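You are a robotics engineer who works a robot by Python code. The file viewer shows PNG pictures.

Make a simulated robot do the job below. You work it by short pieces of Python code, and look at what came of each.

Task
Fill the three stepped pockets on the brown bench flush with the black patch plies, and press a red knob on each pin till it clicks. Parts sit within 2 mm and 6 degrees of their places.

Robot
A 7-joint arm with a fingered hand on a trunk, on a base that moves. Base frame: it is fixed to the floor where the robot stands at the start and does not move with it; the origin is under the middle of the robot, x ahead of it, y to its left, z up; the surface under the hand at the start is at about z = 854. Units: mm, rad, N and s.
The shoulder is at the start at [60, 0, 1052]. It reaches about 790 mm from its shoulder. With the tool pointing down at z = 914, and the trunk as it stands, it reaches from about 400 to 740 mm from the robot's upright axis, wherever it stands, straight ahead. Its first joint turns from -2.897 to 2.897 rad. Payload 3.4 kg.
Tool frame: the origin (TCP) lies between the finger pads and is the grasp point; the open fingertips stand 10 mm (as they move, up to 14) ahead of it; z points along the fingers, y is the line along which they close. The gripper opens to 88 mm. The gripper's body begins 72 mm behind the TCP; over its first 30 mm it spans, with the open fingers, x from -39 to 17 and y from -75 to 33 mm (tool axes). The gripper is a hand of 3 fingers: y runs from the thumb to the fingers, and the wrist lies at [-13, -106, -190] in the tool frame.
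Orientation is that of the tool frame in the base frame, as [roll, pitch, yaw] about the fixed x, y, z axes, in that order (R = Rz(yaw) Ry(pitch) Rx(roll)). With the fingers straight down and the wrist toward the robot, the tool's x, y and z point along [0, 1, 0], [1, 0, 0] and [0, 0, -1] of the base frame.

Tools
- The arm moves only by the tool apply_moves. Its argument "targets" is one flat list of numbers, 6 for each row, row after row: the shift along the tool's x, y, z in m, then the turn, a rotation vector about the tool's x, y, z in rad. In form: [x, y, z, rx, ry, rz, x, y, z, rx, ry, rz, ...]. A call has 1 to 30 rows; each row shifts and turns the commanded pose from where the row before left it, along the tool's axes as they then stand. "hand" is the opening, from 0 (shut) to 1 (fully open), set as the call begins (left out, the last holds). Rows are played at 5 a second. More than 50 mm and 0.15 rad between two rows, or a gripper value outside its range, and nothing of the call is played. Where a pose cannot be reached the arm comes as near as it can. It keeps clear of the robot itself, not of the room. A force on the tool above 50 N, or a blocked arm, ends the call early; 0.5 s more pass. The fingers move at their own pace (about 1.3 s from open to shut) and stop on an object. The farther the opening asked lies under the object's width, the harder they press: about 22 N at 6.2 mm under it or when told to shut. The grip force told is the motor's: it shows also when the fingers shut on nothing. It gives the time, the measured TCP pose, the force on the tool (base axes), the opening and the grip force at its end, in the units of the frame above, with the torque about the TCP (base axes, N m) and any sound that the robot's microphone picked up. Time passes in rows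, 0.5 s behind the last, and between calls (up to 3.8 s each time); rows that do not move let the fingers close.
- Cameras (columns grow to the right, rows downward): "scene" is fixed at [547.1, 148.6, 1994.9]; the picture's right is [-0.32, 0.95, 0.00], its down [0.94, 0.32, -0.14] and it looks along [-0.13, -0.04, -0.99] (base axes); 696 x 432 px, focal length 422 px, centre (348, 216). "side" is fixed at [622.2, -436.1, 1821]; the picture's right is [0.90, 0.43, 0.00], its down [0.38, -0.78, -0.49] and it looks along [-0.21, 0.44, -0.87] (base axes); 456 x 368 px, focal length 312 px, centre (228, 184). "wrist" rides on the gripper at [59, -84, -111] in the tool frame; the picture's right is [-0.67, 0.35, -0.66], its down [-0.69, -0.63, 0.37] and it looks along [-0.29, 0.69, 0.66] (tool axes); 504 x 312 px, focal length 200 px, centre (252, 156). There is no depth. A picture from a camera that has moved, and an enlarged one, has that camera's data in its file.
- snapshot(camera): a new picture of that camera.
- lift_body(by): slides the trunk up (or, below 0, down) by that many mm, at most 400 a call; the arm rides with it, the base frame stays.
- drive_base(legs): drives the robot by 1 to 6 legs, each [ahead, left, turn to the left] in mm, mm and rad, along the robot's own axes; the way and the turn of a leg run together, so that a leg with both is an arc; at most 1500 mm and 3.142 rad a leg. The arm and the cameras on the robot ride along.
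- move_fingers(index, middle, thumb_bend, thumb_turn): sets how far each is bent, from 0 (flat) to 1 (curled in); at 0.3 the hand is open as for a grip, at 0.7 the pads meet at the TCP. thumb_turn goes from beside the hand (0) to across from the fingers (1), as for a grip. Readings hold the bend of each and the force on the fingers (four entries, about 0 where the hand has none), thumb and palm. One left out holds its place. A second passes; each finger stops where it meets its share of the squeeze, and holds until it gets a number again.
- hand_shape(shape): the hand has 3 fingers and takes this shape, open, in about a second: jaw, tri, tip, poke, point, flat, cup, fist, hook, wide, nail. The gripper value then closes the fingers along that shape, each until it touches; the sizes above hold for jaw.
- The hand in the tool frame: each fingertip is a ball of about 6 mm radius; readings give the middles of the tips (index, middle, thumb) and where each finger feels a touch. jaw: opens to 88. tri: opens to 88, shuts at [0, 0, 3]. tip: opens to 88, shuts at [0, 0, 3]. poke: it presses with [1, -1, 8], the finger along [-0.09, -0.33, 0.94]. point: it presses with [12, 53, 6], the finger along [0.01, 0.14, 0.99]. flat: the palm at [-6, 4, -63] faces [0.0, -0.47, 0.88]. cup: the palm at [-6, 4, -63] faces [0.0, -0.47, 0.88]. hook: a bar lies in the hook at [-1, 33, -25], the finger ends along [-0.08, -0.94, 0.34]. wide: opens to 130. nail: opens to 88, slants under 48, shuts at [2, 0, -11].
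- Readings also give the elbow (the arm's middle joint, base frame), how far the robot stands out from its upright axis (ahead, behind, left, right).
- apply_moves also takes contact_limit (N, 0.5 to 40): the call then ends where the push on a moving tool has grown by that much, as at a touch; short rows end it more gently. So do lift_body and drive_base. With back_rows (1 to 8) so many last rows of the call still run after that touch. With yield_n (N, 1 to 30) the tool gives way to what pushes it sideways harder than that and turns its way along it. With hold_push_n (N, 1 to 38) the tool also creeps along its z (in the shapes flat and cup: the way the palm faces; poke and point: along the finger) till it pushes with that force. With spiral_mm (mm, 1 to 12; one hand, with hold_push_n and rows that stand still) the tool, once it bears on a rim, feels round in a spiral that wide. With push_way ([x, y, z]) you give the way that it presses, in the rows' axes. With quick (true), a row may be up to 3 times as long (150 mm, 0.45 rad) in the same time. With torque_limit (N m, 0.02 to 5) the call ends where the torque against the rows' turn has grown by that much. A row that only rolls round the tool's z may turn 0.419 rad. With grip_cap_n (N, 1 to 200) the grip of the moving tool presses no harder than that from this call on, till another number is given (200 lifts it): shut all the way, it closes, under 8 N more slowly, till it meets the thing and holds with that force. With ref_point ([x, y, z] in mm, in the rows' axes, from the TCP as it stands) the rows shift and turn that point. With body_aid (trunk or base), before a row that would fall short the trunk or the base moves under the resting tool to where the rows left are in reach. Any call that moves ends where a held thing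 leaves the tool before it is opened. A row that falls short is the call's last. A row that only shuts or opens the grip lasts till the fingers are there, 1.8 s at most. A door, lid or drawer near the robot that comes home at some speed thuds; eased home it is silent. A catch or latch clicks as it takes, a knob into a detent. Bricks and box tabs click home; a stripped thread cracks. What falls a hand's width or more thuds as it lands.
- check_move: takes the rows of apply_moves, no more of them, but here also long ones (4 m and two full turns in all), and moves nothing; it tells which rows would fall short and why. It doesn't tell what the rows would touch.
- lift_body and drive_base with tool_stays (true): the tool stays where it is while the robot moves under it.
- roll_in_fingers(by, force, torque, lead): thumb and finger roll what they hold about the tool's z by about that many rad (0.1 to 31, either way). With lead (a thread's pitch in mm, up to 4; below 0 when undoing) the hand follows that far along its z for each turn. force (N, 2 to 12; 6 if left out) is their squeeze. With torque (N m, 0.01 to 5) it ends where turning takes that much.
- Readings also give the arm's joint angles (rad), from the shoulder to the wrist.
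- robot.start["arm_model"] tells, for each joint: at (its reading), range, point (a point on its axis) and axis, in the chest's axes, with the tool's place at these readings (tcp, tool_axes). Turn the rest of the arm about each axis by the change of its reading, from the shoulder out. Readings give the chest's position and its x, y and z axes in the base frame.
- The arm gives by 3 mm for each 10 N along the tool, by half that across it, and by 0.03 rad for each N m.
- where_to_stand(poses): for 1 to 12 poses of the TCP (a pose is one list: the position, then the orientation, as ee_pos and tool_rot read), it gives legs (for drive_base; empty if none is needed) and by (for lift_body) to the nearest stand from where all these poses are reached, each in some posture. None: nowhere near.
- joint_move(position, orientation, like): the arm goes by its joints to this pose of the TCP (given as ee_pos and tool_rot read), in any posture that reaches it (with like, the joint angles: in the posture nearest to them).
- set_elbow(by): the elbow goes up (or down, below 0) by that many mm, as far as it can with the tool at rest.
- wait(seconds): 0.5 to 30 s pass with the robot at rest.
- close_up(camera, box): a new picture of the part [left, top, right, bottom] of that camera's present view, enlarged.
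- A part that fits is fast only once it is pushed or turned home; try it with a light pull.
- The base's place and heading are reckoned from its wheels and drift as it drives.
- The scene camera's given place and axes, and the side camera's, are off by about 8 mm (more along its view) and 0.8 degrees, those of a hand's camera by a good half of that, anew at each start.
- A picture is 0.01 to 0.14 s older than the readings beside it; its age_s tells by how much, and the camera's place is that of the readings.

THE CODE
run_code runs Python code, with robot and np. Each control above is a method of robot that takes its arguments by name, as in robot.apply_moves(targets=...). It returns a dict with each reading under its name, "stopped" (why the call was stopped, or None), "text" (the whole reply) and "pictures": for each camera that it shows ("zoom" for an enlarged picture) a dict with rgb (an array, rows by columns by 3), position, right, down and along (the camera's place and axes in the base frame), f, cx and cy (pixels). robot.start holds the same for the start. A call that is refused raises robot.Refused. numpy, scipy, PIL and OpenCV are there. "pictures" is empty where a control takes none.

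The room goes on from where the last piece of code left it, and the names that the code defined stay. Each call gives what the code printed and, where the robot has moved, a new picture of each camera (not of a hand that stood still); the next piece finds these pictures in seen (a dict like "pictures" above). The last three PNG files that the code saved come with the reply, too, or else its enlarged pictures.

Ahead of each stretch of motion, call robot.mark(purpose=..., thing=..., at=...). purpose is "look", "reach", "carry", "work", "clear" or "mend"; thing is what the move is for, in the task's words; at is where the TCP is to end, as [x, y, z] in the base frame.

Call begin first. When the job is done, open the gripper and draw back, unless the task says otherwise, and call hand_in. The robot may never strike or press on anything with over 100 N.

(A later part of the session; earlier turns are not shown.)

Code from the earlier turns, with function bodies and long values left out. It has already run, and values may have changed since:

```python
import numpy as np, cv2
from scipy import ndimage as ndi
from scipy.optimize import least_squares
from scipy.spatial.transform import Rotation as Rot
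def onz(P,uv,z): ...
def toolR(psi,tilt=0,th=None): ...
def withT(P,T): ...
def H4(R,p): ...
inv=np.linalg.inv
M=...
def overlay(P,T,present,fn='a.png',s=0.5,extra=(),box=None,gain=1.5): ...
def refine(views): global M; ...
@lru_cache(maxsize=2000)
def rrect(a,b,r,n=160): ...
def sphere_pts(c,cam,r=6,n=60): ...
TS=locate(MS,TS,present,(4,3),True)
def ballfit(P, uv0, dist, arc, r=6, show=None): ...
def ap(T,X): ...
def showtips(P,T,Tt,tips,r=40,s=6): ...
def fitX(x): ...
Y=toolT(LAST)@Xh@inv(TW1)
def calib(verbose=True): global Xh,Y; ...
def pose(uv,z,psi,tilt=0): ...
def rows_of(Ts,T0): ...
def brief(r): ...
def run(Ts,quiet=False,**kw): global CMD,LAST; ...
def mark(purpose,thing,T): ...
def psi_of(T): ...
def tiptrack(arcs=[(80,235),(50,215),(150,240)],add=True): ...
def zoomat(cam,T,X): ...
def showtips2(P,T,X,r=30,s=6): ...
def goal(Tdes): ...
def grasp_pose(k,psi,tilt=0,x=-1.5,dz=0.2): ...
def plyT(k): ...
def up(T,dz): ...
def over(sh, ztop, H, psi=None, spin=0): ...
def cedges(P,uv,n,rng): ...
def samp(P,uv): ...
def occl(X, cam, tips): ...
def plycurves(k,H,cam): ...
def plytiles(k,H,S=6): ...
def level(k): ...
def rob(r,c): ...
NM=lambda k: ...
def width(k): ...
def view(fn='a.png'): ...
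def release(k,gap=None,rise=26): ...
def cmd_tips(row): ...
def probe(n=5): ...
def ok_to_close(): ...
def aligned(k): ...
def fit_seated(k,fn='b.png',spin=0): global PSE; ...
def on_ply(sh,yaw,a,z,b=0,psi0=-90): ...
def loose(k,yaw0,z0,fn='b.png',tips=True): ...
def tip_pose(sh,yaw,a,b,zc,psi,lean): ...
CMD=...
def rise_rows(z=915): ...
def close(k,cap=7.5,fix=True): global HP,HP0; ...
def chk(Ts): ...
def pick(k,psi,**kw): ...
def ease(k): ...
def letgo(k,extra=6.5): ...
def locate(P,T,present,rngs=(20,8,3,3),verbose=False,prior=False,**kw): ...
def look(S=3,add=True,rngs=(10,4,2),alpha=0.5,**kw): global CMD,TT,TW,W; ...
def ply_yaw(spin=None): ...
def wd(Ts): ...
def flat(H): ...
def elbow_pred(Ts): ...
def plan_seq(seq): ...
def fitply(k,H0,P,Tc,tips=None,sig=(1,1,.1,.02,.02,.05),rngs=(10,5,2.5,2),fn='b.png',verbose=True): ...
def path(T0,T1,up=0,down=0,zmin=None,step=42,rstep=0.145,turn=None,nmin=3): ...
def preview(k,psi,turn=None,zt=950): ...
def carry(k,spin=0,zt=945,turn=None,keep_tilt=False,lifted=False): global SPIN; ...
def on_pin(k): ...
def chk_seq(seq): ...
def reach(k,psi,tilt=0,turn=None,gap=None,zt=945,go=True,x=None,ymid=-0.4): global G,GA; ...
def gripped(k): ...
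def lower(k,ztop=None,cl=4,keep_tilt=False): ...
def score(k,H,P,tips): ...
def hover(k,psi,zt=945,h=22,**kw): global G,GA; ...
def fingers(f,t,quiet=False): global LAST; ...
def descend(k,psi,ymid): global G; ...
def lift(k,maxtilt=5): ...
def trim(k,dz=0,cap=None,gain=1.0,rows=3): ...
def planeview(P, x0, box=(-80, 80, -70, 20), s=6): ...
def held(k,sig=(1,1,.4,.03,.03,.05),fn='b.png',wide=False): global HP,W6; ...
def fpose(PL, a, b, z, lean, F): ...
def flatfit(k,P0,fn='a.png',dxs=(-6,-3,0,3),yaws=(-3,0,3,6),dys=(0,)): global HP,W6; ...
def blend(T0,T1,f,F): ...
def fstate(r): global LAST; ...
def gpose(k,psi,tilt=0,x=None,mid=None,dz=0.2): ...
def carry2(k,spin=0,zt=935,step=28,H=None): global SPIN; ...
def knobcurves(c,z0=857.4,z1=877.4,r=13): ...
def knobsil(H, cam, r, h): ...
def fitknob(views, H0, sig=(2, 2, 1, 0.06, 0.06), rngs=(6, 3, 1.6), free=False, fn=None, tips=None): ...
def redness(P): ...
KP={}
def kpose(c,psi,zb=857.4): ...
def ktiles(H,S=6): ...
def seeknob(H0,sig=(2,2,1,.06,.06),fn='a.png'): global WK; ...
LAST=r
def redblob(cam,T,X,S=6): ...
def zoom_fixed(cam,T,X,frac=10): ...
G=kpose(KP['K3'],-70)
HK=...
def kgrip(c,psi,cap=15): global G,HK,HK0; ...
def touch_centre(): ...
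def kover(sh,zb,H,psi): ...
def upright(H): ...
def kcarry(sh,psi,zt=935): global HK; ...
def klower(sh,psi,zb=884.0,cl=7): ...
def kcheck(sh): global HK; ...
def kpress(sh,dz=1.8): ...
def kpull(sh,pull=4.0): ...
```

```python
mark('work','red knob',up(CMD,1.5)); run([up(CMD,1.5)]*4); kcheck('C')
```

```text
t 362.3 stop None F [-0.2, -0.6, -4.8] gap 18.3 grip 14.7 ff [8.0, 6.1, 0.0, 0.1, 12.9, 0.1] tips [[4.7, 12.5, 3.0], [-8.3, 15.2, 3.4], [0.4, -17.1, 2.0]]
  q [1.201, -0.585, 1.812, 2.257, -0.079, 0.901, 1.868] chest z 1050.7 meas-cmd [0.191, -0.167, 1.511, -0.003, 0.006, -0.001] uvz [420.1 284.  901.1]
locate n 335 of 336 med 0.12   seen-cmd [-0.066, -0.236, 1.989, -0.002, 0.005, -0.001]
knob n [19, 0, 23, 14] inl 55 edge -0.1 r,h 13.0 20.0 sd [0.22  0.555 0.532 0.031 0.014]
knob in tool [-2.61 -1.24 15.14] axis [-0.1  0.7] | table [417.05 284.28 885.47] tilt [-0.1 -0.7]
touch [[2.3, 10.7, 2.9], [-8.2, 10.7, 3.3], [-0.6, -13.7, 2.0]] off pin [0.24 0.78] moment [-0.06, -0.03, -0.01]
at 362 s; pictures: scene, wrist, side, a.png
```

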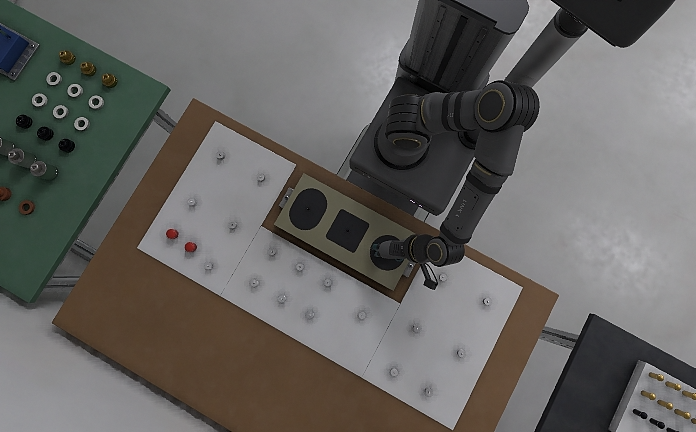

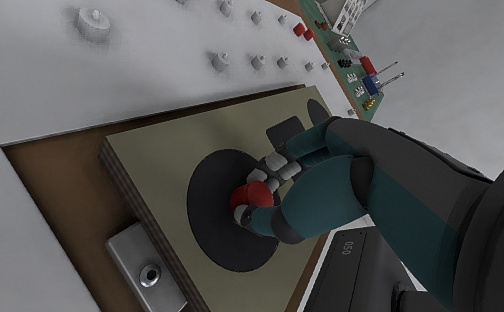

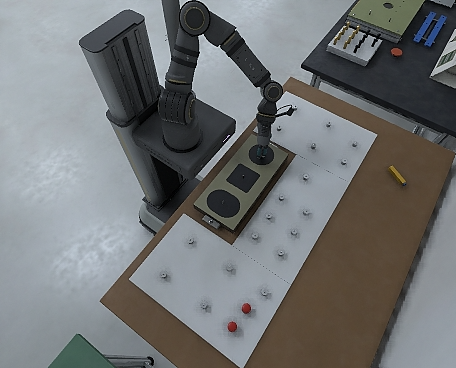

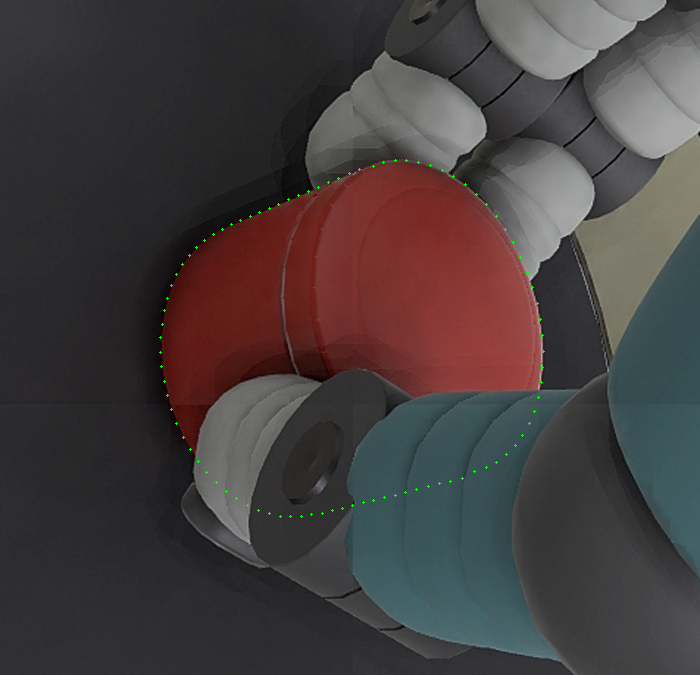

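```python
def findknobs(X):
    p=zoom_fixed('scene',TS,np.r_[X,867.4]); Q=withT(p,TS); m=redness(p)>0.45; lab,n=ndi.label(m); out=[]
    for j in range(1,n+1):
        if (lab==j).sum()>300: cy,cx=ndi.center_of_mass(lab==j); out.append((onz(Q,[cx,cy],867.4)[0,:2].round(1),int((lab==j).sum())))
    return out
def krelease():
    mark('clear','red knob',up(CMD,25)); run([up(CMD,-1.6)],hand=44/88,grip_cap_n=200); print(LAST['text'].split('\n')[-1])
    if LAST['finger_gap']<36: run([CMD]*2)
def khover(k,psi,zt=945):
    global G,HK
    G=kpose(KP[k],psi); T1=up(Y@G,20)
    Ts=rise_rows(924); Ts+=path(Ts[-1],T1,up=zt+4-924,down=zt-892)
    c=chk(Ts)
    if 'every row is in reach' not in c['text']: print(c['text']); return False
    mark('reach','red knob',Y@G); run(Ts); look(3)
    HK=seeknob(inv(TT)@H4(np.eye(3),np.r_[KP[k],857.4]),sig=(2,2,.3,.003,.003)); return True
print(findknobs(KP['K2']))
krelease()
look(3,add=False,alpha=0.3); seeknob(inv(TT)@H4(np.eye(3),np.r_[M['c']['PC'],884.6]),sig=(.3,.3,1,.02,.02),fn='b.png')
khover('K2',-45)
```

```text
[(array([ 651.7, -248.3]), 3524), (array([ 657.7, -185.8]), 3439)]
t 363.1 stop None F [-0.5, 0.1, -0.4] gap 23.5 grip 0.1 ff [0.0, 0.0, 0.0, 0.0, 0.0, 0.1] tips [[5.1, 17.5, 2.9], [-9.3, 18.2, 4.2], [1.4, -19.9, 1.9]]
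  q [1.203, -0.585, 1.813, 2.257, -0.077, 0.899, 1.868] chest z 1050.8 meas-cmd [0.227, -0.364, 0.111, -0.003, 0.006, -0.001] uvz [420.1 284.2 900.9]
chest axes: [[0.9853, -0.1709, 0.0006], [0.1709, 0.9853, -0.001], [-0.0005, 0.0011, 1.0]]
t 363.7 stop None F [-0.7, 0.0, 0.6] gap 41.8 grip 0.1 ff [0.1, 0.0, 0.1, 0.1, 0.0, 0.0] tips [[5.0, 27.1, 2.8], [-9.4, 28.8, 3.1], [0.2, -27.9, 3.0]]
  q [1.203, -0.585, 1.813, 2.257, -0.077, 0.899, 1.868] chest z 1050.8 meas-cmd [0.11, -0.284, 0.211, -0.003, 0.006, -0.001] uvz [420.  284.1 900.8]
locate n 331 of 334 med 0.12   seen-cmd [-0.132, -0.356, 0.641, -0.001, 0.006, -0.0]
knob n [23, 11, 32, 14] inl 76 edge 0.05 r,h 13.0 20.0 sd [0.139 0.271 0.328 0.017 0.01 ]
knob in tool [-3.04 -0.46 15.66] axis [0.2 0.2] | table [416.82 283.5  884.69] tilt [-0.1 -0.2]
18 rows: would fall short: row 16, 17, 18 (row 16: joint 1 at its end (1 is at the shoulder); short by 40.0 mm and 0.017 rad; another posture of the arm reaches the last pose; with body_aid the robot looks for a place from which the rows are in reach)
would fall short: row 16, 17, 18 (row 16: joint 1 at its end (1 is at the shoulder); short by 40.0 mm and 0.017 rad; another posture of the arm reaches the last pose; with body_aid the robot looks for a place from which the rows are in reach)
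fingertips at the last pose, as now bent (base frame): [[639.0, -305.0, 887.0], [628.0, -314.0, 886.0], [602.0, -264.0, 888.0]]
at 364 s; pictures: scene, wrist, side, b.png
```

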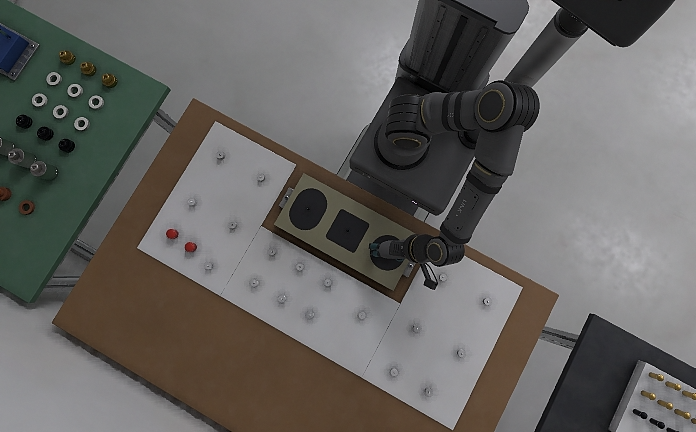

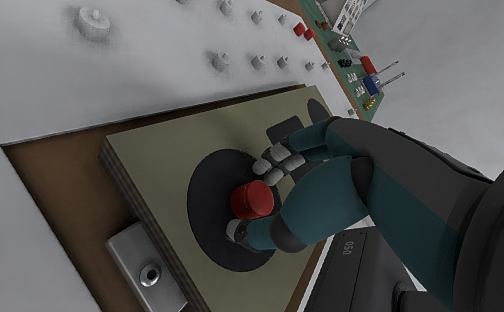

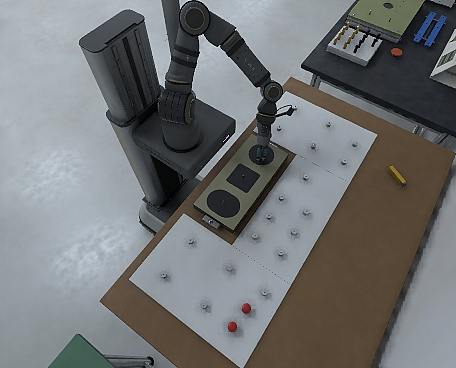

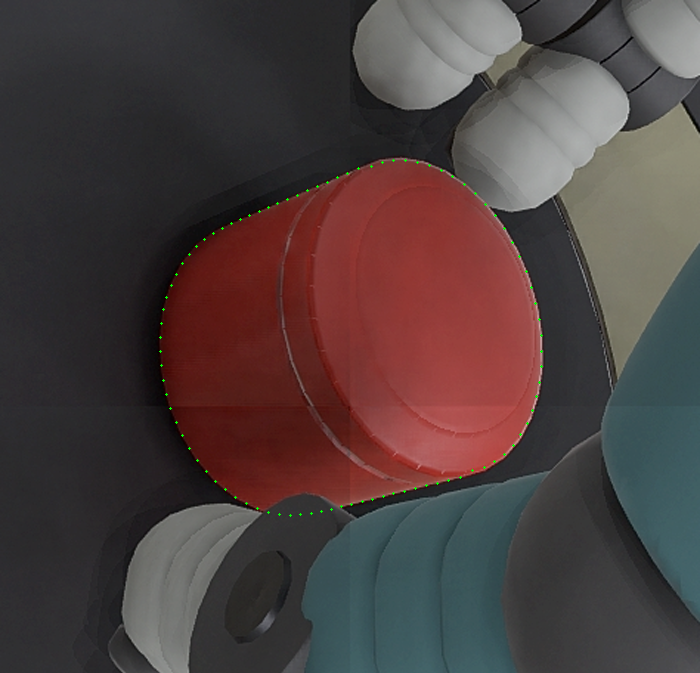

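```python
def vpath(T0,T1,via,za,zb,step=42,rstep=0.135,turn_from=0.0):
    # flowing path in the table frame through a bend toward 'via'; leaves upward, arrives from above
    A,B=inv(Y)@T0,inv(Y)@T1; p0,p1=A[:3,3],B[:3,3]; s=np.linspace(0,1,600)[:,None]; from math import comb
    zm=(za+zb)/2
    C=[p0,np.r_[p0[:2],za],np.r_[p0[:2]*.8+np.array(via)*.2,za],np.r_[via,zm],np.r_[via,zm],np.r_[p1[:2]*.8+np.array(via)*.2,zb],np.r_[p1[:2],zb],p1]
    P=sum(comb(7,i)*s**i*(1-s)**(7-i)*C[i] for i in range(8))
    L=np.r_[0,np.cumsum(np.linalg.norm(np.diff(P,axis=0),axis=1))]; Lt=L[-1]
    rv=Rot.from_matrix(A[:3,:3].T@B[:3,:3]).as_rotvec(); a=np.linalg.norm(rv)
    lo,hi=(turn_from,1.0) if turn_from>=0 else (0.0,1+turn_from)
    for n in range(4,61):
        t=(np.arange(n)+0.5)/n; w=np.minimum(1,np.minimum(t,1-t)*n/2.5+0.1); f=np.cumsum(w)/w.sum()
        if w.max()/w.sum()*Lt<=step and w.max()/w.sum()*a/(hi-lo)<=rstep: break
    return [Y@H4(A[:3,:3]@Rot.from_rotvec(rv*np.clip((ff-lo)/(hi-lo),0,1)).as_matrix(),[np.interp(ff*Lt,L,P[:,j]) for j in range(3)]) for ff in f]
def qchk(Ts):
    R=rows_of(Ts,CMD); r=robot.check_move(targets=[float(v) for v in R.ravel()]); return r['text'].split('\n')[0][:170]
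T0=rise_rows(924)
for psi in (-45,-60):
  for via in ((480,50),(430,20),(400,-20),(370,-60),(400,-120),(340,-100)):
    for tf in (0.0,0.5):
        T1=up(Y@kpose(KP['K2'],psi),20); Ts=T0+vpath(T0[-1],T1,via,945,945,turn_from=tf)
        print(psi,via,tf,len(Ts),qchk(Ts))
```

```text
-45 (480, 50) 0.0 18 every row is in reach
-45 (480, 50) 0.5 18 every row is in reach
-45 (430, 20) 0.0 18 every row is in reach
-45 (430, 20) 0.5 18 every row is in reach
-45 (400, -20) 0.0 19 every row is in reach
-45 (400, -20) 0.5 19 every row is in reach
-45 (370, -60) 0.0 19 would fall short: row 7, 8 (row 7: joint 4 at its end (1 is at the shoulder); short by 21.0 mm and 0.017 rad; another posture of the arm reaches the last pose; with body_
-45 (370, -60) 0.5 19 every row is in reach
-45 (400, -120) 0.0 19 every row is in reach
-45 (400, -120) 0.5 19 every row is in reach
-45 (340, -100) 0.0 20 would fall short: row 7, 8, 9, 10 (row 7: joint 4 at its end (1 is at the shoulder); short by 38.0 mm and 0.035 rad; another posture of the arm reaches the last pose; wit
-45 (340, -100) 0.5 20 would fall short: row 7, 8, 9 (row 7: joint 4 at its end (1 is at the shoulder); short by 18.0 mm and 0.0 rad; another posture of the arm reaches the last pose; with body
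-60 (480, 50) 0.0 18 every row is in reach
-60 (480, 50) 0.5 18 every row is in reach
-60 (430, 20) 0.0 18 every row is in reach
-60 (430, 20) 0.5 18 every row is in reach
-60 (400, -20) 0.0 19 every row is in reach
-60 (400, -20) 0.5 19 every row is in reach
-60 (370, -60) 0.0 19 would fall short: row 8 (row 8: joint 4 at its end (1 is at the shoulder); short by 41.0 mm and 0.017 rad; another posture of the arm reaches the last pose; with body_aid
-60 (370, -60) 0.5 19 every row is in reach
-60 (400, -120) 0.0 19 every row is in reach
-60 (400, -120) 0.5 19 every row is in reach
-60 (340, -100) 0.0 20 would fall short: row 7, 8, 9 (row 7: joint 4 at its end (1 is at the shoulder); short by 27.0 mm and 0.017 rad; another posture of the arm reaches the last pose; with bo
-60 (340, -100) 0.5 20 would fall short: row 7, 8, 9 (row 7: joint 4 at its end (1 is at the shoulder); short by 18.0 mm and 0.0 rad; another posture of the arm reaches the last pose; with body
at 364 s; pictures: scene, wrist, side
```

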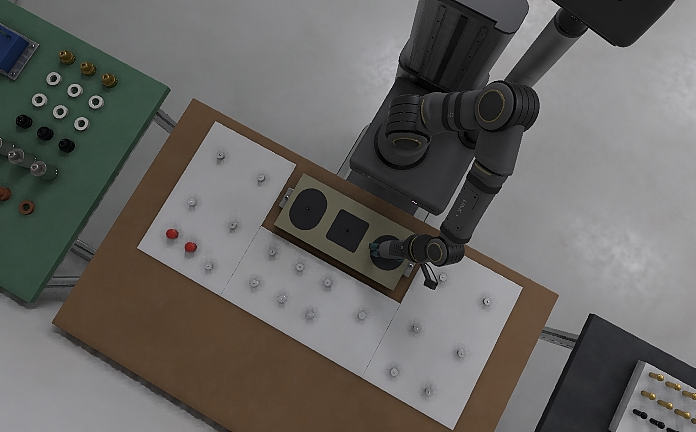

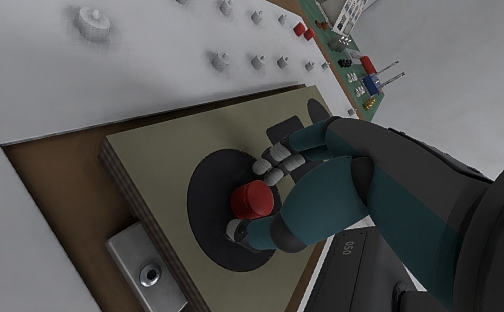

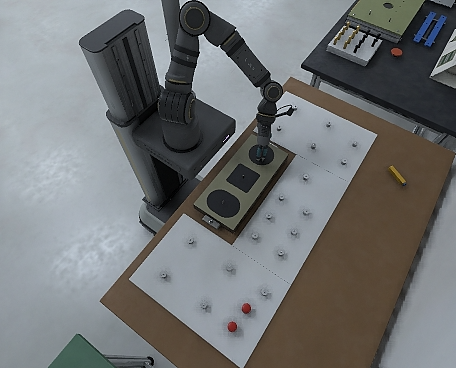

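```python
def khover(k,psi,via,tf=0.4,zt=945):
    global G,HK
    G=kpose(KP[k],psi); T1=up(Y@G,20)
    Ts=rise_rows(924); Ts+=vpath(Ts[-1],T1,via,zt,zt,turn_from=tf)
    c=qchk(Ts); print(c)
    if 'every row is in reach' not in c: return False
    mark('reach','red knob',Y@G); run(Ts); look(3)
    HK=seeknob(inv(TT)@H4(np.eye(3),np.r_[KP[k],857.4]),sig=(2,2,.3,.003,.003)); return True
khover('K2',-45,(435,20))
```

```text
every row is in reach
t 368.1 stop None F [0.0, -1.0, -0.7] gap 41.9 grip 0.1 ff [0.0, 0.0, 0.1, 0.0, 0.0, 0.1] tips [[5.0, 27.1, 2.8], [-9.4, 28.8, 3.1], [0.0, -29.0, 2.5]]
  q [1.054, 1.136, 0.948, 1.087, -1.346, 0.787, 0.819] chest z 1051.8 meas-cmd [-3.679, -0.439, 0.21, -0.0, 0.001, 0.007] uvz [ 655.9 -185.1  892.2]
locate n 0 of 0 med nan   seen-cmd [-3.679, -0.439, 0.21, -0.0, 0.001, 0.007]
knob n [29, 14, 32, 5] inl 74 edge -0.08 r,h 13.0 20.0 sd [0.083 0.253 0.293 0.003 0.003]
knob in tool [ 0.7   1.29 34.79] axis [0. 0.] | table [ 657.36 -185.5   857.4 ] tilt [-0. -0.]
at 368 s; pictures: scene, wrist, side, a.png
```

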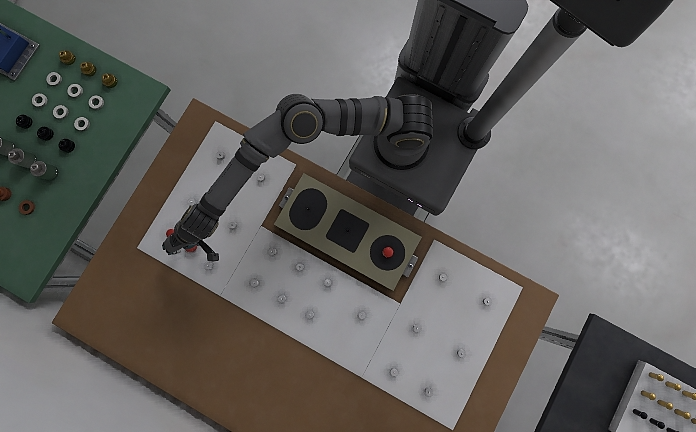

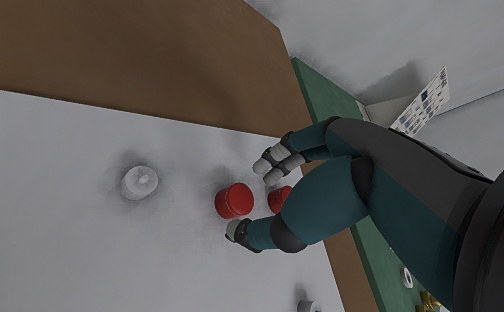

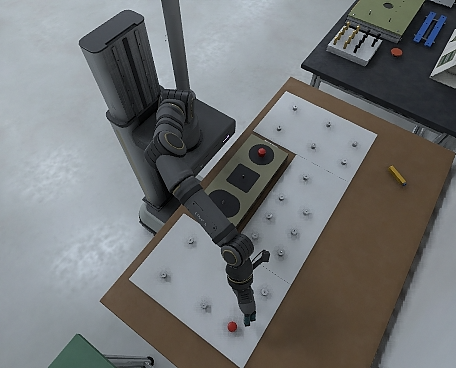

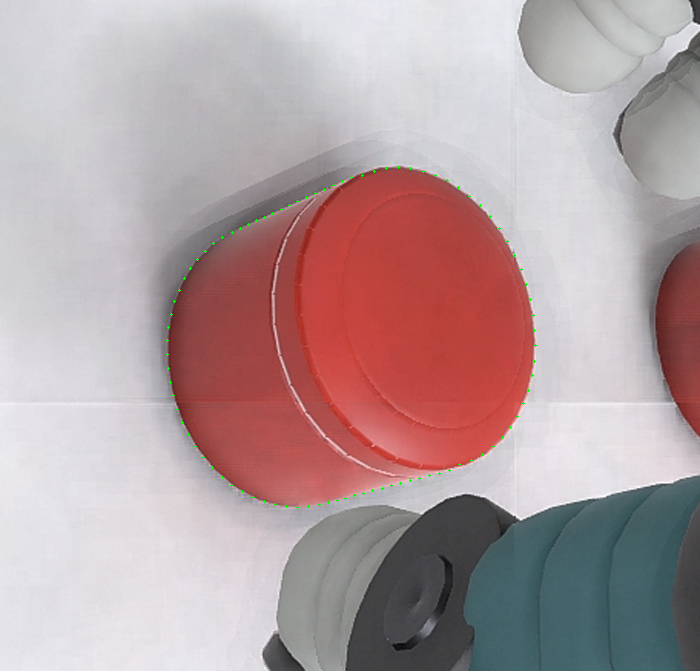

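```python
if kgrip(np.array([657.6,-185.1]),-45): print(touch_centre(),LAST['finger forces'])
```

```text
t 369.9 stop None F [0.1, -0.9, -0.3] gap 41.9 grip 0.1 ff [0.0, 0.0, 0.0, 0.0, 0.1, 0.0] tips [[5.0, 27.1, 2.8], [-9.4, 28.8, 3.1], [0.0, -29.0, 2.5]]
  q [1.054, 1.176, 0.948, 1.091, -1.395, 0.763, 0.841] chest z 1052.0 meas-cmd [-0.338, -0.381, -1.092, -0.0, 0.003, -0.003] uvz [ 658.1 -183.2  873.5]
locate n 0 of 0 med nan   seen-cmd [-0.338, -0.381, -1.092, -0.0, 0.003, -0.003]
off grasp [-0.338 -0.381 -1.092 -0.     0.003 -0.003]
knob n [29, 11, 32, 3] inl 70 edge -0.03 r,h 13.0 20.0 sd [0.084 0.289 0.29  0.003 0.003]
knob in tool [-1.25  1.18 16.09] axis [0.2 0. ] | table [ 658.07 -184.92  857.39] tilt [-0. -0.]
t 371.7 stop None F [-0.3, -0.1, 0.5] gap 18.5 grip 10.2 ff [8.9, 6.1, 0.0, 0.0, 14.3, 0.0] tips [[5.1, 14.3, 3.0], [-9.2, 13.5, 2.6], [1.3, -16.4, 1.7]]
  q [1.054, 1.176, 0.948, 1.091, -1.393, 0.763, 0.841] chest z 1052.0 meas-cmd [-0.389, -0.227, -0.446, -0.0, 0.001, -0.001] uvz [ 657.9 -183.4  873.4]
locate n 0 of 0 med nan   seen-cmd [-0.389, -0.227, -0.446, -0.0, 0.001, -0.001]
knob n [19, 0, 23, 7] inl 48 edge 0.05 r,h 13.0 20.0 sd [0.268 0.509 0.459 0.032 0.019]
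knob in tool [-1.08 -0.33 16.13] axis [ 0.2 -0.1] | table [ 656.94 -183.86  857.26] tilt [-0.1  0.1]
[[3.9, 11.2, 2.5], [-8.3, 9.8, 2.9], [1.8, -14.8, 1.8]]
[-0.72209951 -1.2892831 ] [8.9, 6.1, 0.0, 0.0, 14.3, 0.0]
at 372 s; pictures: scene, wrist, side, a.png
```

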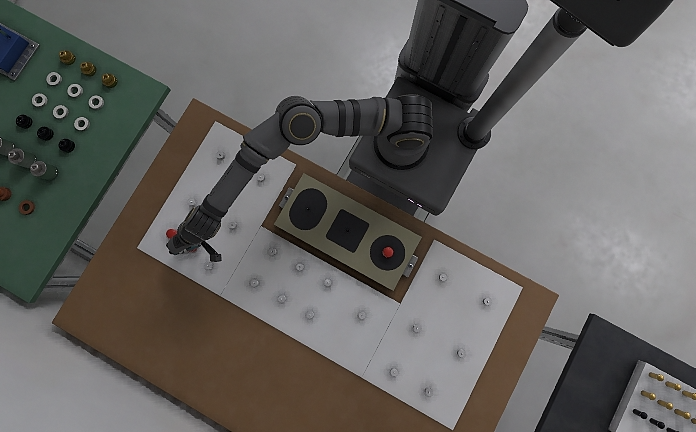

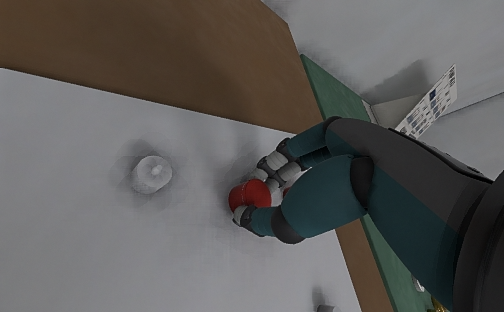

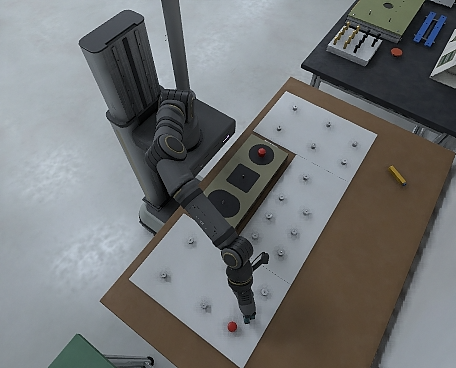

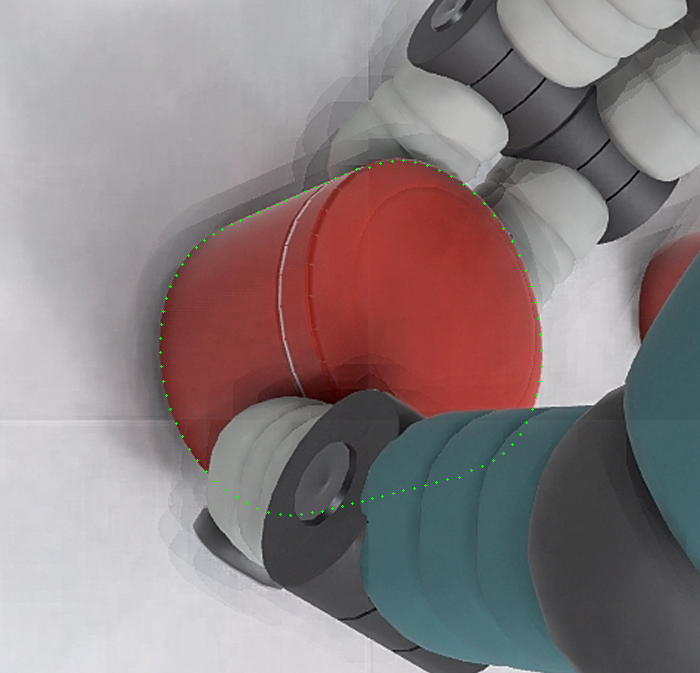

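```python
HK[:3,3]=[-0.8,-0.8,15.5]
def kcarry(sh,psi,vias,zt=945):
    global HK
    T1=Y@kover(sh,906,upright(HK),psi)
    for via,tf in vias:
        Ts=[up(CMD,6),up(CMD,20)]; Ts+=vpath(Ts[-1],T1,via,zt+6,zt+5,turn_from=tf)
        c=qchk(Ts); print(via,tf,c)
        if 'every row is in reach' in c: break
    else: return False
    print(np.array([(inv(Y)@T@HK)[:3,3] for T in Ts]).round().tolist())
    mark('carry','red knob',T1); run(Ts); look(3)
    HK=seeknob(HK,sig=(1,1,.4,.04,.04)); print('touch centre',touch_centre().round(2),LAST['touch'],'off pin',((TT@HK)[:2,3]-M['c']['P'+sh]).round(2))
    return not LAST['stopped']
kcarry('S',-90,[((470,-40),-0.3),((430,-60),-0.4),((400,-80),-0.4)])
```

```text
(470, -40) -0.3 every row is in reach
[[657.0, -183.0, 863.0], [657.0, -183.0, 877.0], [656.0, -183.0, 889.0], [644.0, -173.0, 911.0], [616.0, -151.0, 924.0], [586.0, -126.0, 930.0], [557.0, -99.0, 932.0], [530.0, -71.0, 934.0], [505.0, -41.0, 934.0], [483.0, -9.0, 934.0], [464.0, 25.0, 934.0], [449.0, 61.0, 933.0], [435.0, 98.0, 931.0], [424.0, 135.0, 926.0], [418.0, 159.0, 917.0], [417.0, 164.0, 906.0]]
t 376.4 stop None F [0.0, 0.1, -0.8] gap 18.4 grip 10.9 ff [6.6, 5.0, 0.0, 0.0, 11.0, 0.1] tips [[5.1, 14.3, 3.0], [-8.6, 14.1, 4.1], [-0.9, -16.7, 2.5]]
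  q [1.452, -0.168, 1.761, 2.349, -0.534, 1.028, 2.197] chest z 1050.6 meas-cmd [-0.528, 0.083, 1.419, 0.001, 0.001, 0.001] uvz [417.1 162.6 920.1]
locate n 292 of 302 med 0.12   seen-cmd [-0.267, -0.07, 1.003, -0.0, -0.001, 0.001]
knob n [22, 0, 24, 14] inl 60 edge -0.01 r,h 13.0 20.0 sd [0.19  0.416 0.356 0.031 0.014]
knob in tool [-0.64 -0.79 15.52] axis [-1.   0.2] | table [416.67 163.58 904.98] tilt [-0.9 -0.2]
touch centre [-1.55 -1.28] [[3.4, 11.2, 3.0], [-8.0, 10.5, 4.2], [-0.7, -15.1, 1.2]] off pin [-0.12  0.06]
at 376 s; pictures: scene, wrist, side, a.png
```

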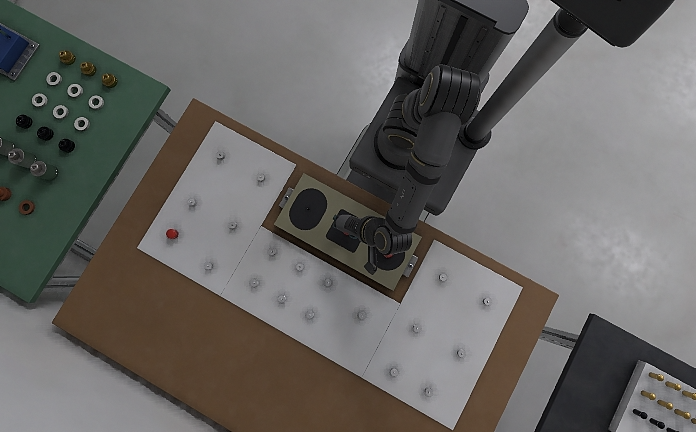

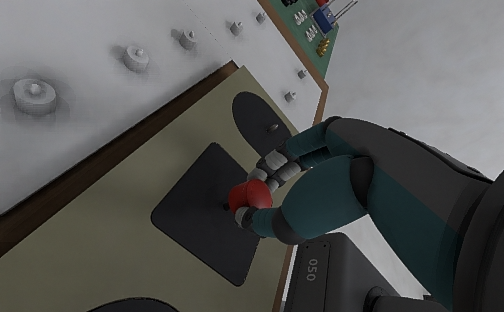

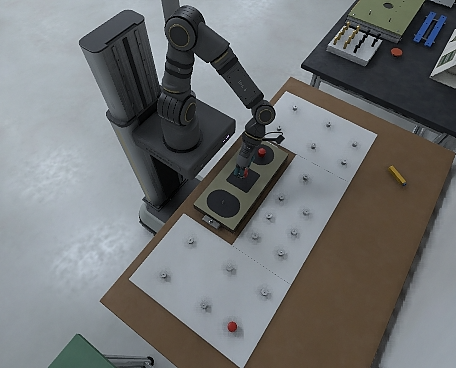

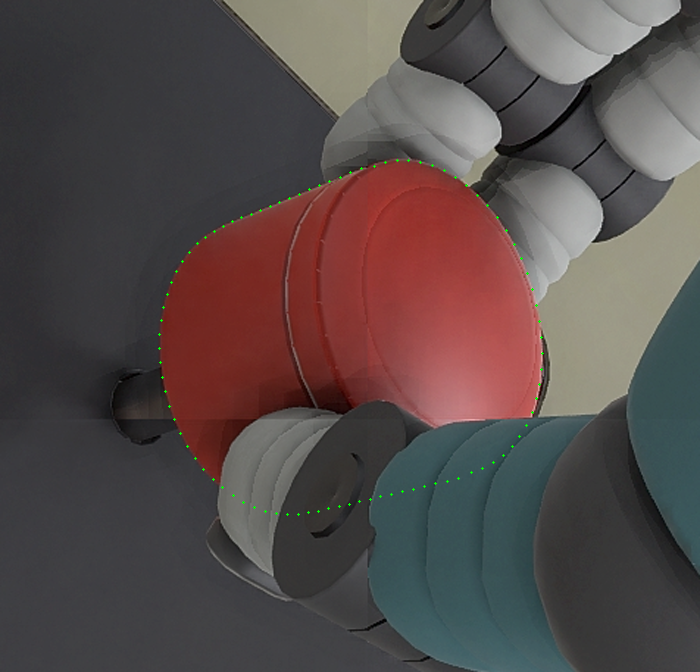

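```python
def klower(sh,psi,zb=882.6,cl=11):
    H=upright(HK); Tb=Y@kover(sh,zb,H,psi)
    zs=[902.5,899.5,896,892.5,889,886,884,zb]
    mark('work','red knob',Tb); r=run([up(Tb,z-zb) for z in zs],contact_limit=cl)
    kcheck(sh); return r.get('heard')
print(klower('S',-90))
```

```text
t 378.3 stop None F [-0.9, -0.7, 5.5] gap 17.2 grip 14.9 ff [9.4, 6.6, 0.0, 0.1, 13.6, 0.0] tips [[5.1, 14.3, 3.0], [-10.2, 11.8, 2.4], [0.1, -16.9, 1.9]]
  q [1.588, -0.302, 1.885, 2.36, -0.422, 0.918, 2.138] chest z 1050.7 meas-cmd [-0.636, -0.475, -0.666, -0.001, 0.001, 0.001] uvz [416.8 163.2 898.8]
   heard snap
locate n 286 of 288 med 0.1   seen-cmd [0.107, -0.238, -1.483, -0.002, -0.0, 0.001]
knob n [21, 0, 24, 14] inl 58 edge 0.08 r,h 13.0 20.0 sd [0.2   0.555 0.529 0.03  0.015]
knob in tool [-0.83 -0.4  15.2 ] axis [-0.4  0.8] | table [416.71 163.34 884.4 ] tilt [-0.4 -0.8]
touch [[4.4, 11.5, 2.4], [-8.3, 10.2, 3.3], [-0.1, -12.7, 2.2]] off pin [-0.08 -0.17] moment [-0.03, -0.01, 0.01]
snap
at 378 s; pictures: scene, wrist, side, a.png
```

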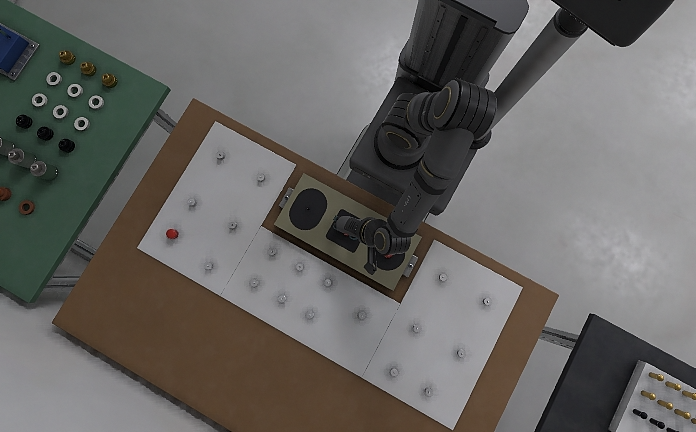

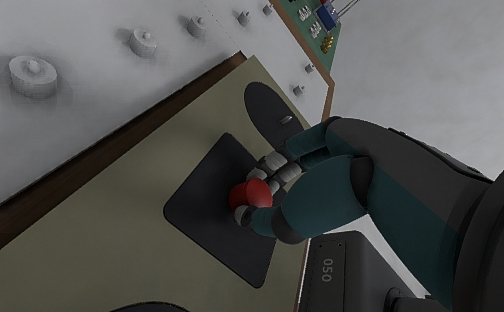

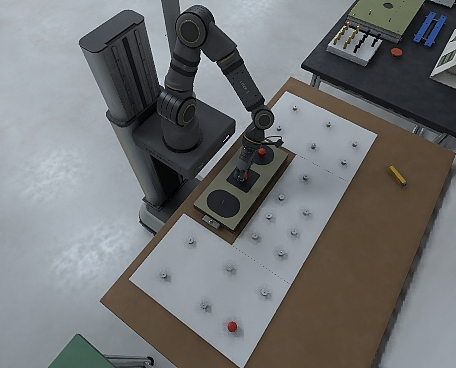

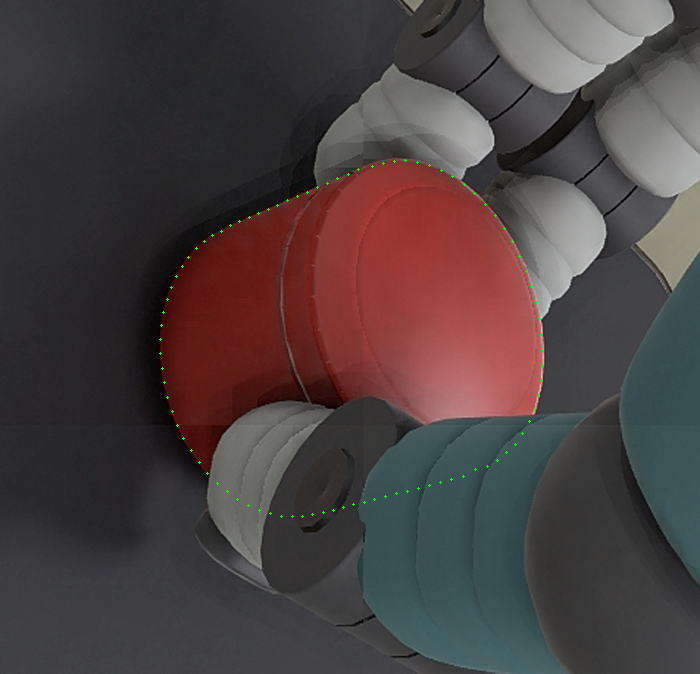

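```python
def kpull(sh,pull=4.0):
    f=LAST['force'][2]; dz=0.3*(f+pull)+1.5
    mark('work','red knob',up(CMD,dz)); run([up(CMD,dz*0.6),up(CMD,dz),up(CMD,dz),up(CMD,dz)]); kcheck(sh)
kpull('S'); print(findknobs(KP['K1']))
```

```text
t 379.1 stop None F [-2.3, -0.8, -4.7] gap 16.4 grip 15.3 ff [8.8, 6.2, 0.0, 0.1, 13.1, 0.1] tips [[4.9, 15.0, 3.6], [-9.6, 13.8, 4.5], [0.1, -16.9, 1.9]]
  q [1.58, -0.297, 1.874, 2.36, -0.428, 0.925, 2.14] chest z 1050.4 meas-cmd [0.599, -0.368, 1.883, -0.001, 0.001, 0.001] uvz [418.  163.1 900.6]
locate n 284 of 290 med 0.1   seen-cmd [0.513, -0.454, 1.715, -0.002, -0.001, 0.0]
knob n [21, 0, 24, 14] inl 58 edge -0.09 r,h 13.0 20.0 sd [0.198 0.552 0.533 0.03  0.015]
knob in tool [-0.73 -0.82 15.53] axis [-0.3  0.7] | table [417.2  163.98 885.23] tilt [-0.2 -0.6]
touch [[3.0, 11.4, 4.0], [-8.0, 11.4, 4.0], [0.0, -12.5, 1.7]] off pin [0.41 0.46] moment [-0.05, 0.0, 0.02]
[(array([ 651.7, -248.3]), 3517)]
at 379 s; pictures: scene, wrist, side, a.png
```

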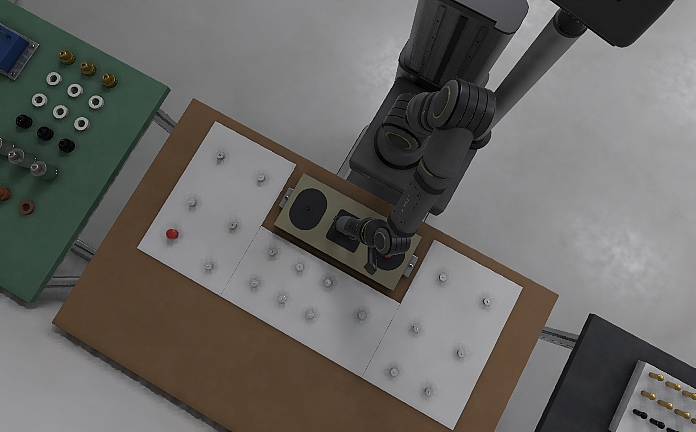

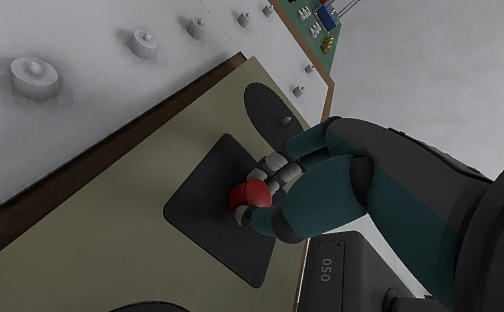

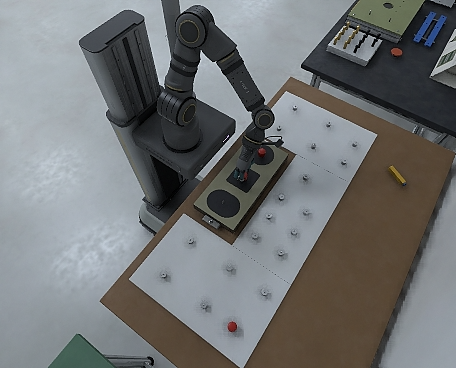

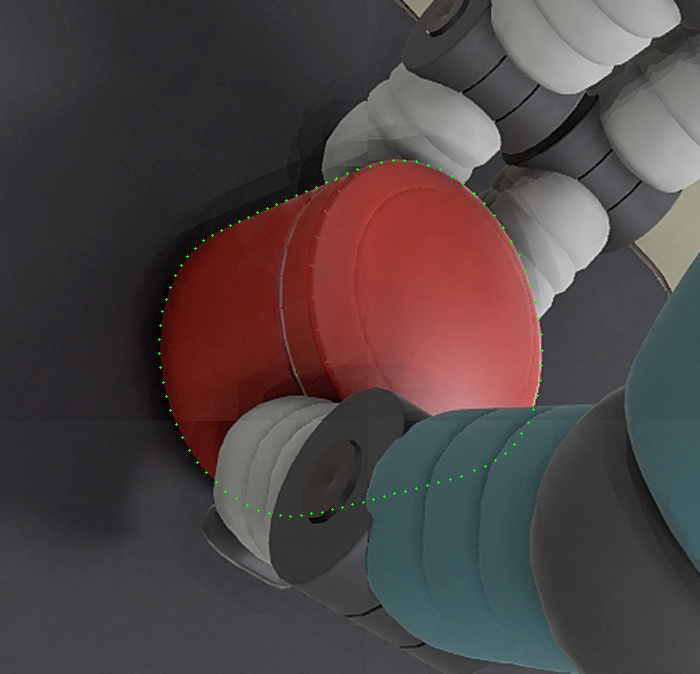

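```python
def krelease():
    mark('clear','red knob',up(CMD,25)); run([up(CMD,-1.6)]*3,hand=44/88,grip_cap_n=200)
    if LAST['finger_gap']<34: run([CMD]*2)
krelease()
look(3,add=False,alpha=0.3); seeknob(inv(TT)@H4(np.eye(3),np.r_[M['c']['PS'],884.6]),sig=(.3,.3,1,.02,.02),fn='b.png')
for via in ((470,-60),(430,-80),(400,-120)):
    if khover('K1',-45,via,tf=0.3): break
```

```text
t 380.3 stop None F [-0.3, 0.5, 0.2] gap 41.4 grip 0.0 ff [0.0, 0.0, 0.0, 0.0, 0.0, 0.1] tips [[4.9, 27.7, 3.6], [-10.1, 28.0, 2.8], [0.0, -27.2, 3.8]]
  q [1.576, -0.295, 1.874, 2.36, -0.426, 0.925, 2.142] chest z 1050.6 meas-cmd [0.226, -1.423, 0.583, 0.001, 0.001, 0.001] uvz [417.7 164.1 900.3]
locate n 288 of 294 med 0.1   seen-cmd [0.171, -1.229, 0.254, -0.0, 0.0, 0.001]
knob n [26, 13, 32, 14] inl 82 edge 0.03 r,h 13.0 20.0 sd [0.188 0.234 0.327 0.015 0.012]
knob in tool [-0.78  0.46 15.97] axis [-0.1  0.2] | table [416.83 163.49 884.65] tilt [-0.1 -0.2]
every row is in reach
t 384.9 stop None F [-0.2, -0.7, -0.5] gap 43.8 grip 0.1 ff [0.0, 0.0, 0.1, 0.0, 0.0, 0.0] tips [[6.1, 27.6, 3.4], [-10.1, 28.0, 2.8], [0.4, -29.4, 2.6]]
  q [1.011, 1.316, 1.049, 0.714, -1.302, 0.855, 0.501] chest z 1051.5 meas-cmd [1.444, 0.654, -0.481, 0.001, 0.003, 0.003] uvz [ 654.4 -245.   892.9]
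locate n 0 of 0 med nan   seen-cmd [1.444, 0.654, -0.481, 0.001, 0.003, 0.003]
knob n [24, 0, 32, 4] inl 57 edge -0.02 r,h 13.0 20.0 sd [0.102 0.255 0.293 0.003 0.003]
knob in tool [-3.27 -0.11 35.48] axis [ 0.2 -0.1] | table [ 652.09 -247.11  857.39] tilt [ 0. -0.]
at 385 s; pictures: scene, wrist, side, b.png, a.png
```

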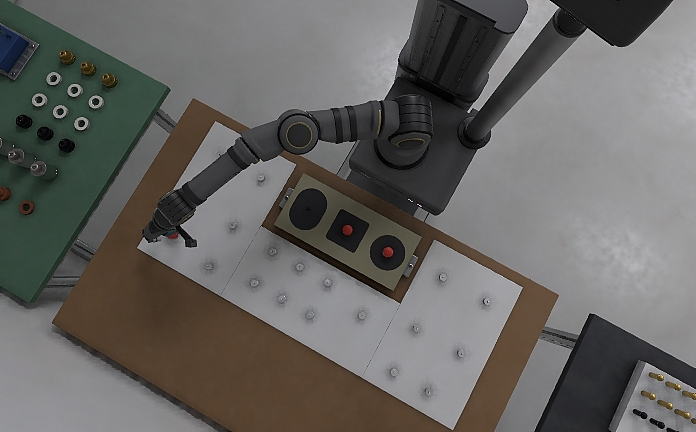

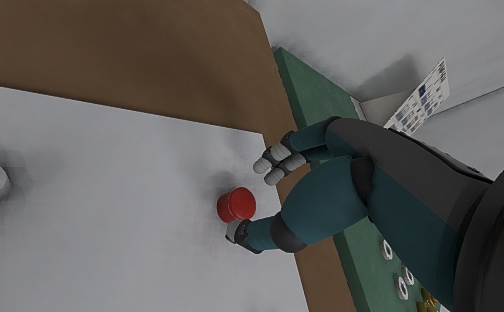

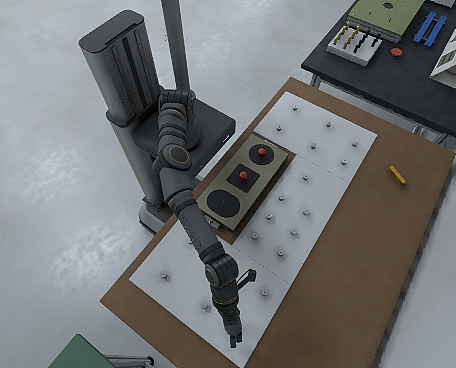

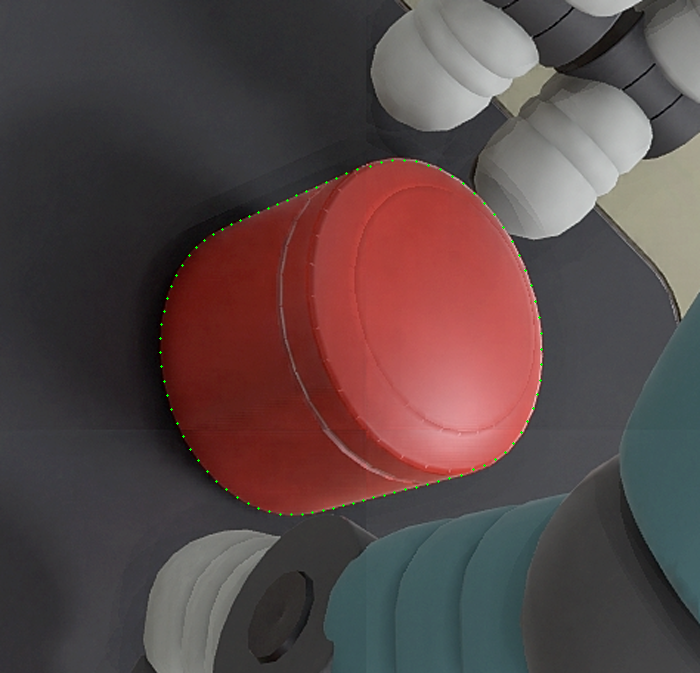

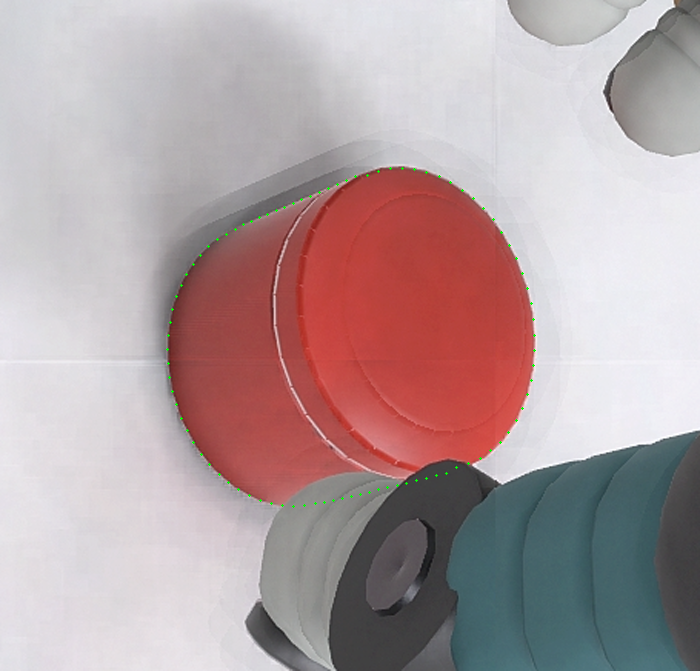

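```python
if kgrip(np.array([652.05,-247.2]),-45): print(touch_centre(),LAST['finger forces'])
```

```text
t 386.0 stop None F [0.4, -0.4, -0.2] gap 43.8 grip 0.0 ff [0.1, 0.1, 0.0, 0.0, 0.1, 0.0] tips [[6.1, 27.6, 3.4], [-10.1, 28.0, 2.8], [0.4, -29.4, 2.6]]
  q [1.012, 1.34, 1.023, 0.728, -1.311, 0.817, 0.522] chest z 1051.5 meas-cmd [-0.319, -0.307, -0.779, 0.001, 0.003, 0.003] uvz [ 652.6 -245.4  873.2]
locate n 0 of 0 med nan   seen-cmd [-0.319, -0.307, -0.779, 0.001, 0.003, 0.003]
off grasp [-0.319 -0.307 -0.779  0.001  0.003  0.003]
knob n [24, 12, 32, 5] inl 68 edge -0.15 r,h 13.0 20.0 sd [0.083 0.288 0.29  0.003 0.003]
knob in tool [-2.1  -0.36 15.83] axis [ 0.2 -0.1] | table [ 650.88 -246.55  857.35] tilt [-0. -0.]
t 387.7 stop None F [-0.9, 0.1, 0.7] gap 19.8 grip 10.4 ff [6.5, 4.8, 0.1, 0.0, 10.6, 0.0] tips [[4.6, 13.9, 3.9], [-10.4, 15.6, 3.1], [0.3, -15.6, 1.5]]
  q [1.011, 1.34, 1.025, 0.726, -1.309, 0.817, 0.52] chest z 1051.5 meas-cmd [0.061, -0.117, -0.289, 0.0, 0.001, 0.002] uvz [ 652.8 -245.2  873.1]
locate n 0 of 0 med nan   seen-cmd [0.061, -0.117, -0.289, 0.0, 0.001, 0.002]
knob n [18, 0, 22, 8] inl 47 edge -0.06 r,h 13.0 20.0 sd [0.254 0.524 0.454 0.033 0.017]
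knob in tool [-2.89 -0.1  15.83] axis [-0.4  0.2] | table [ 650.68 -247.16  857.24] tilt [-0.2 -0.6]
[[3.5, 11.1, 2.8], [-8.0, 12.0, 2.9], [-0.1, -12.8, 2.2]]
[-3.03309065 -0.06374574] [6.5, 4.8, 0.1, 0.0, 10.6, 0.0]
at 388 s; pictures: scene, wrist, side, a.png
```

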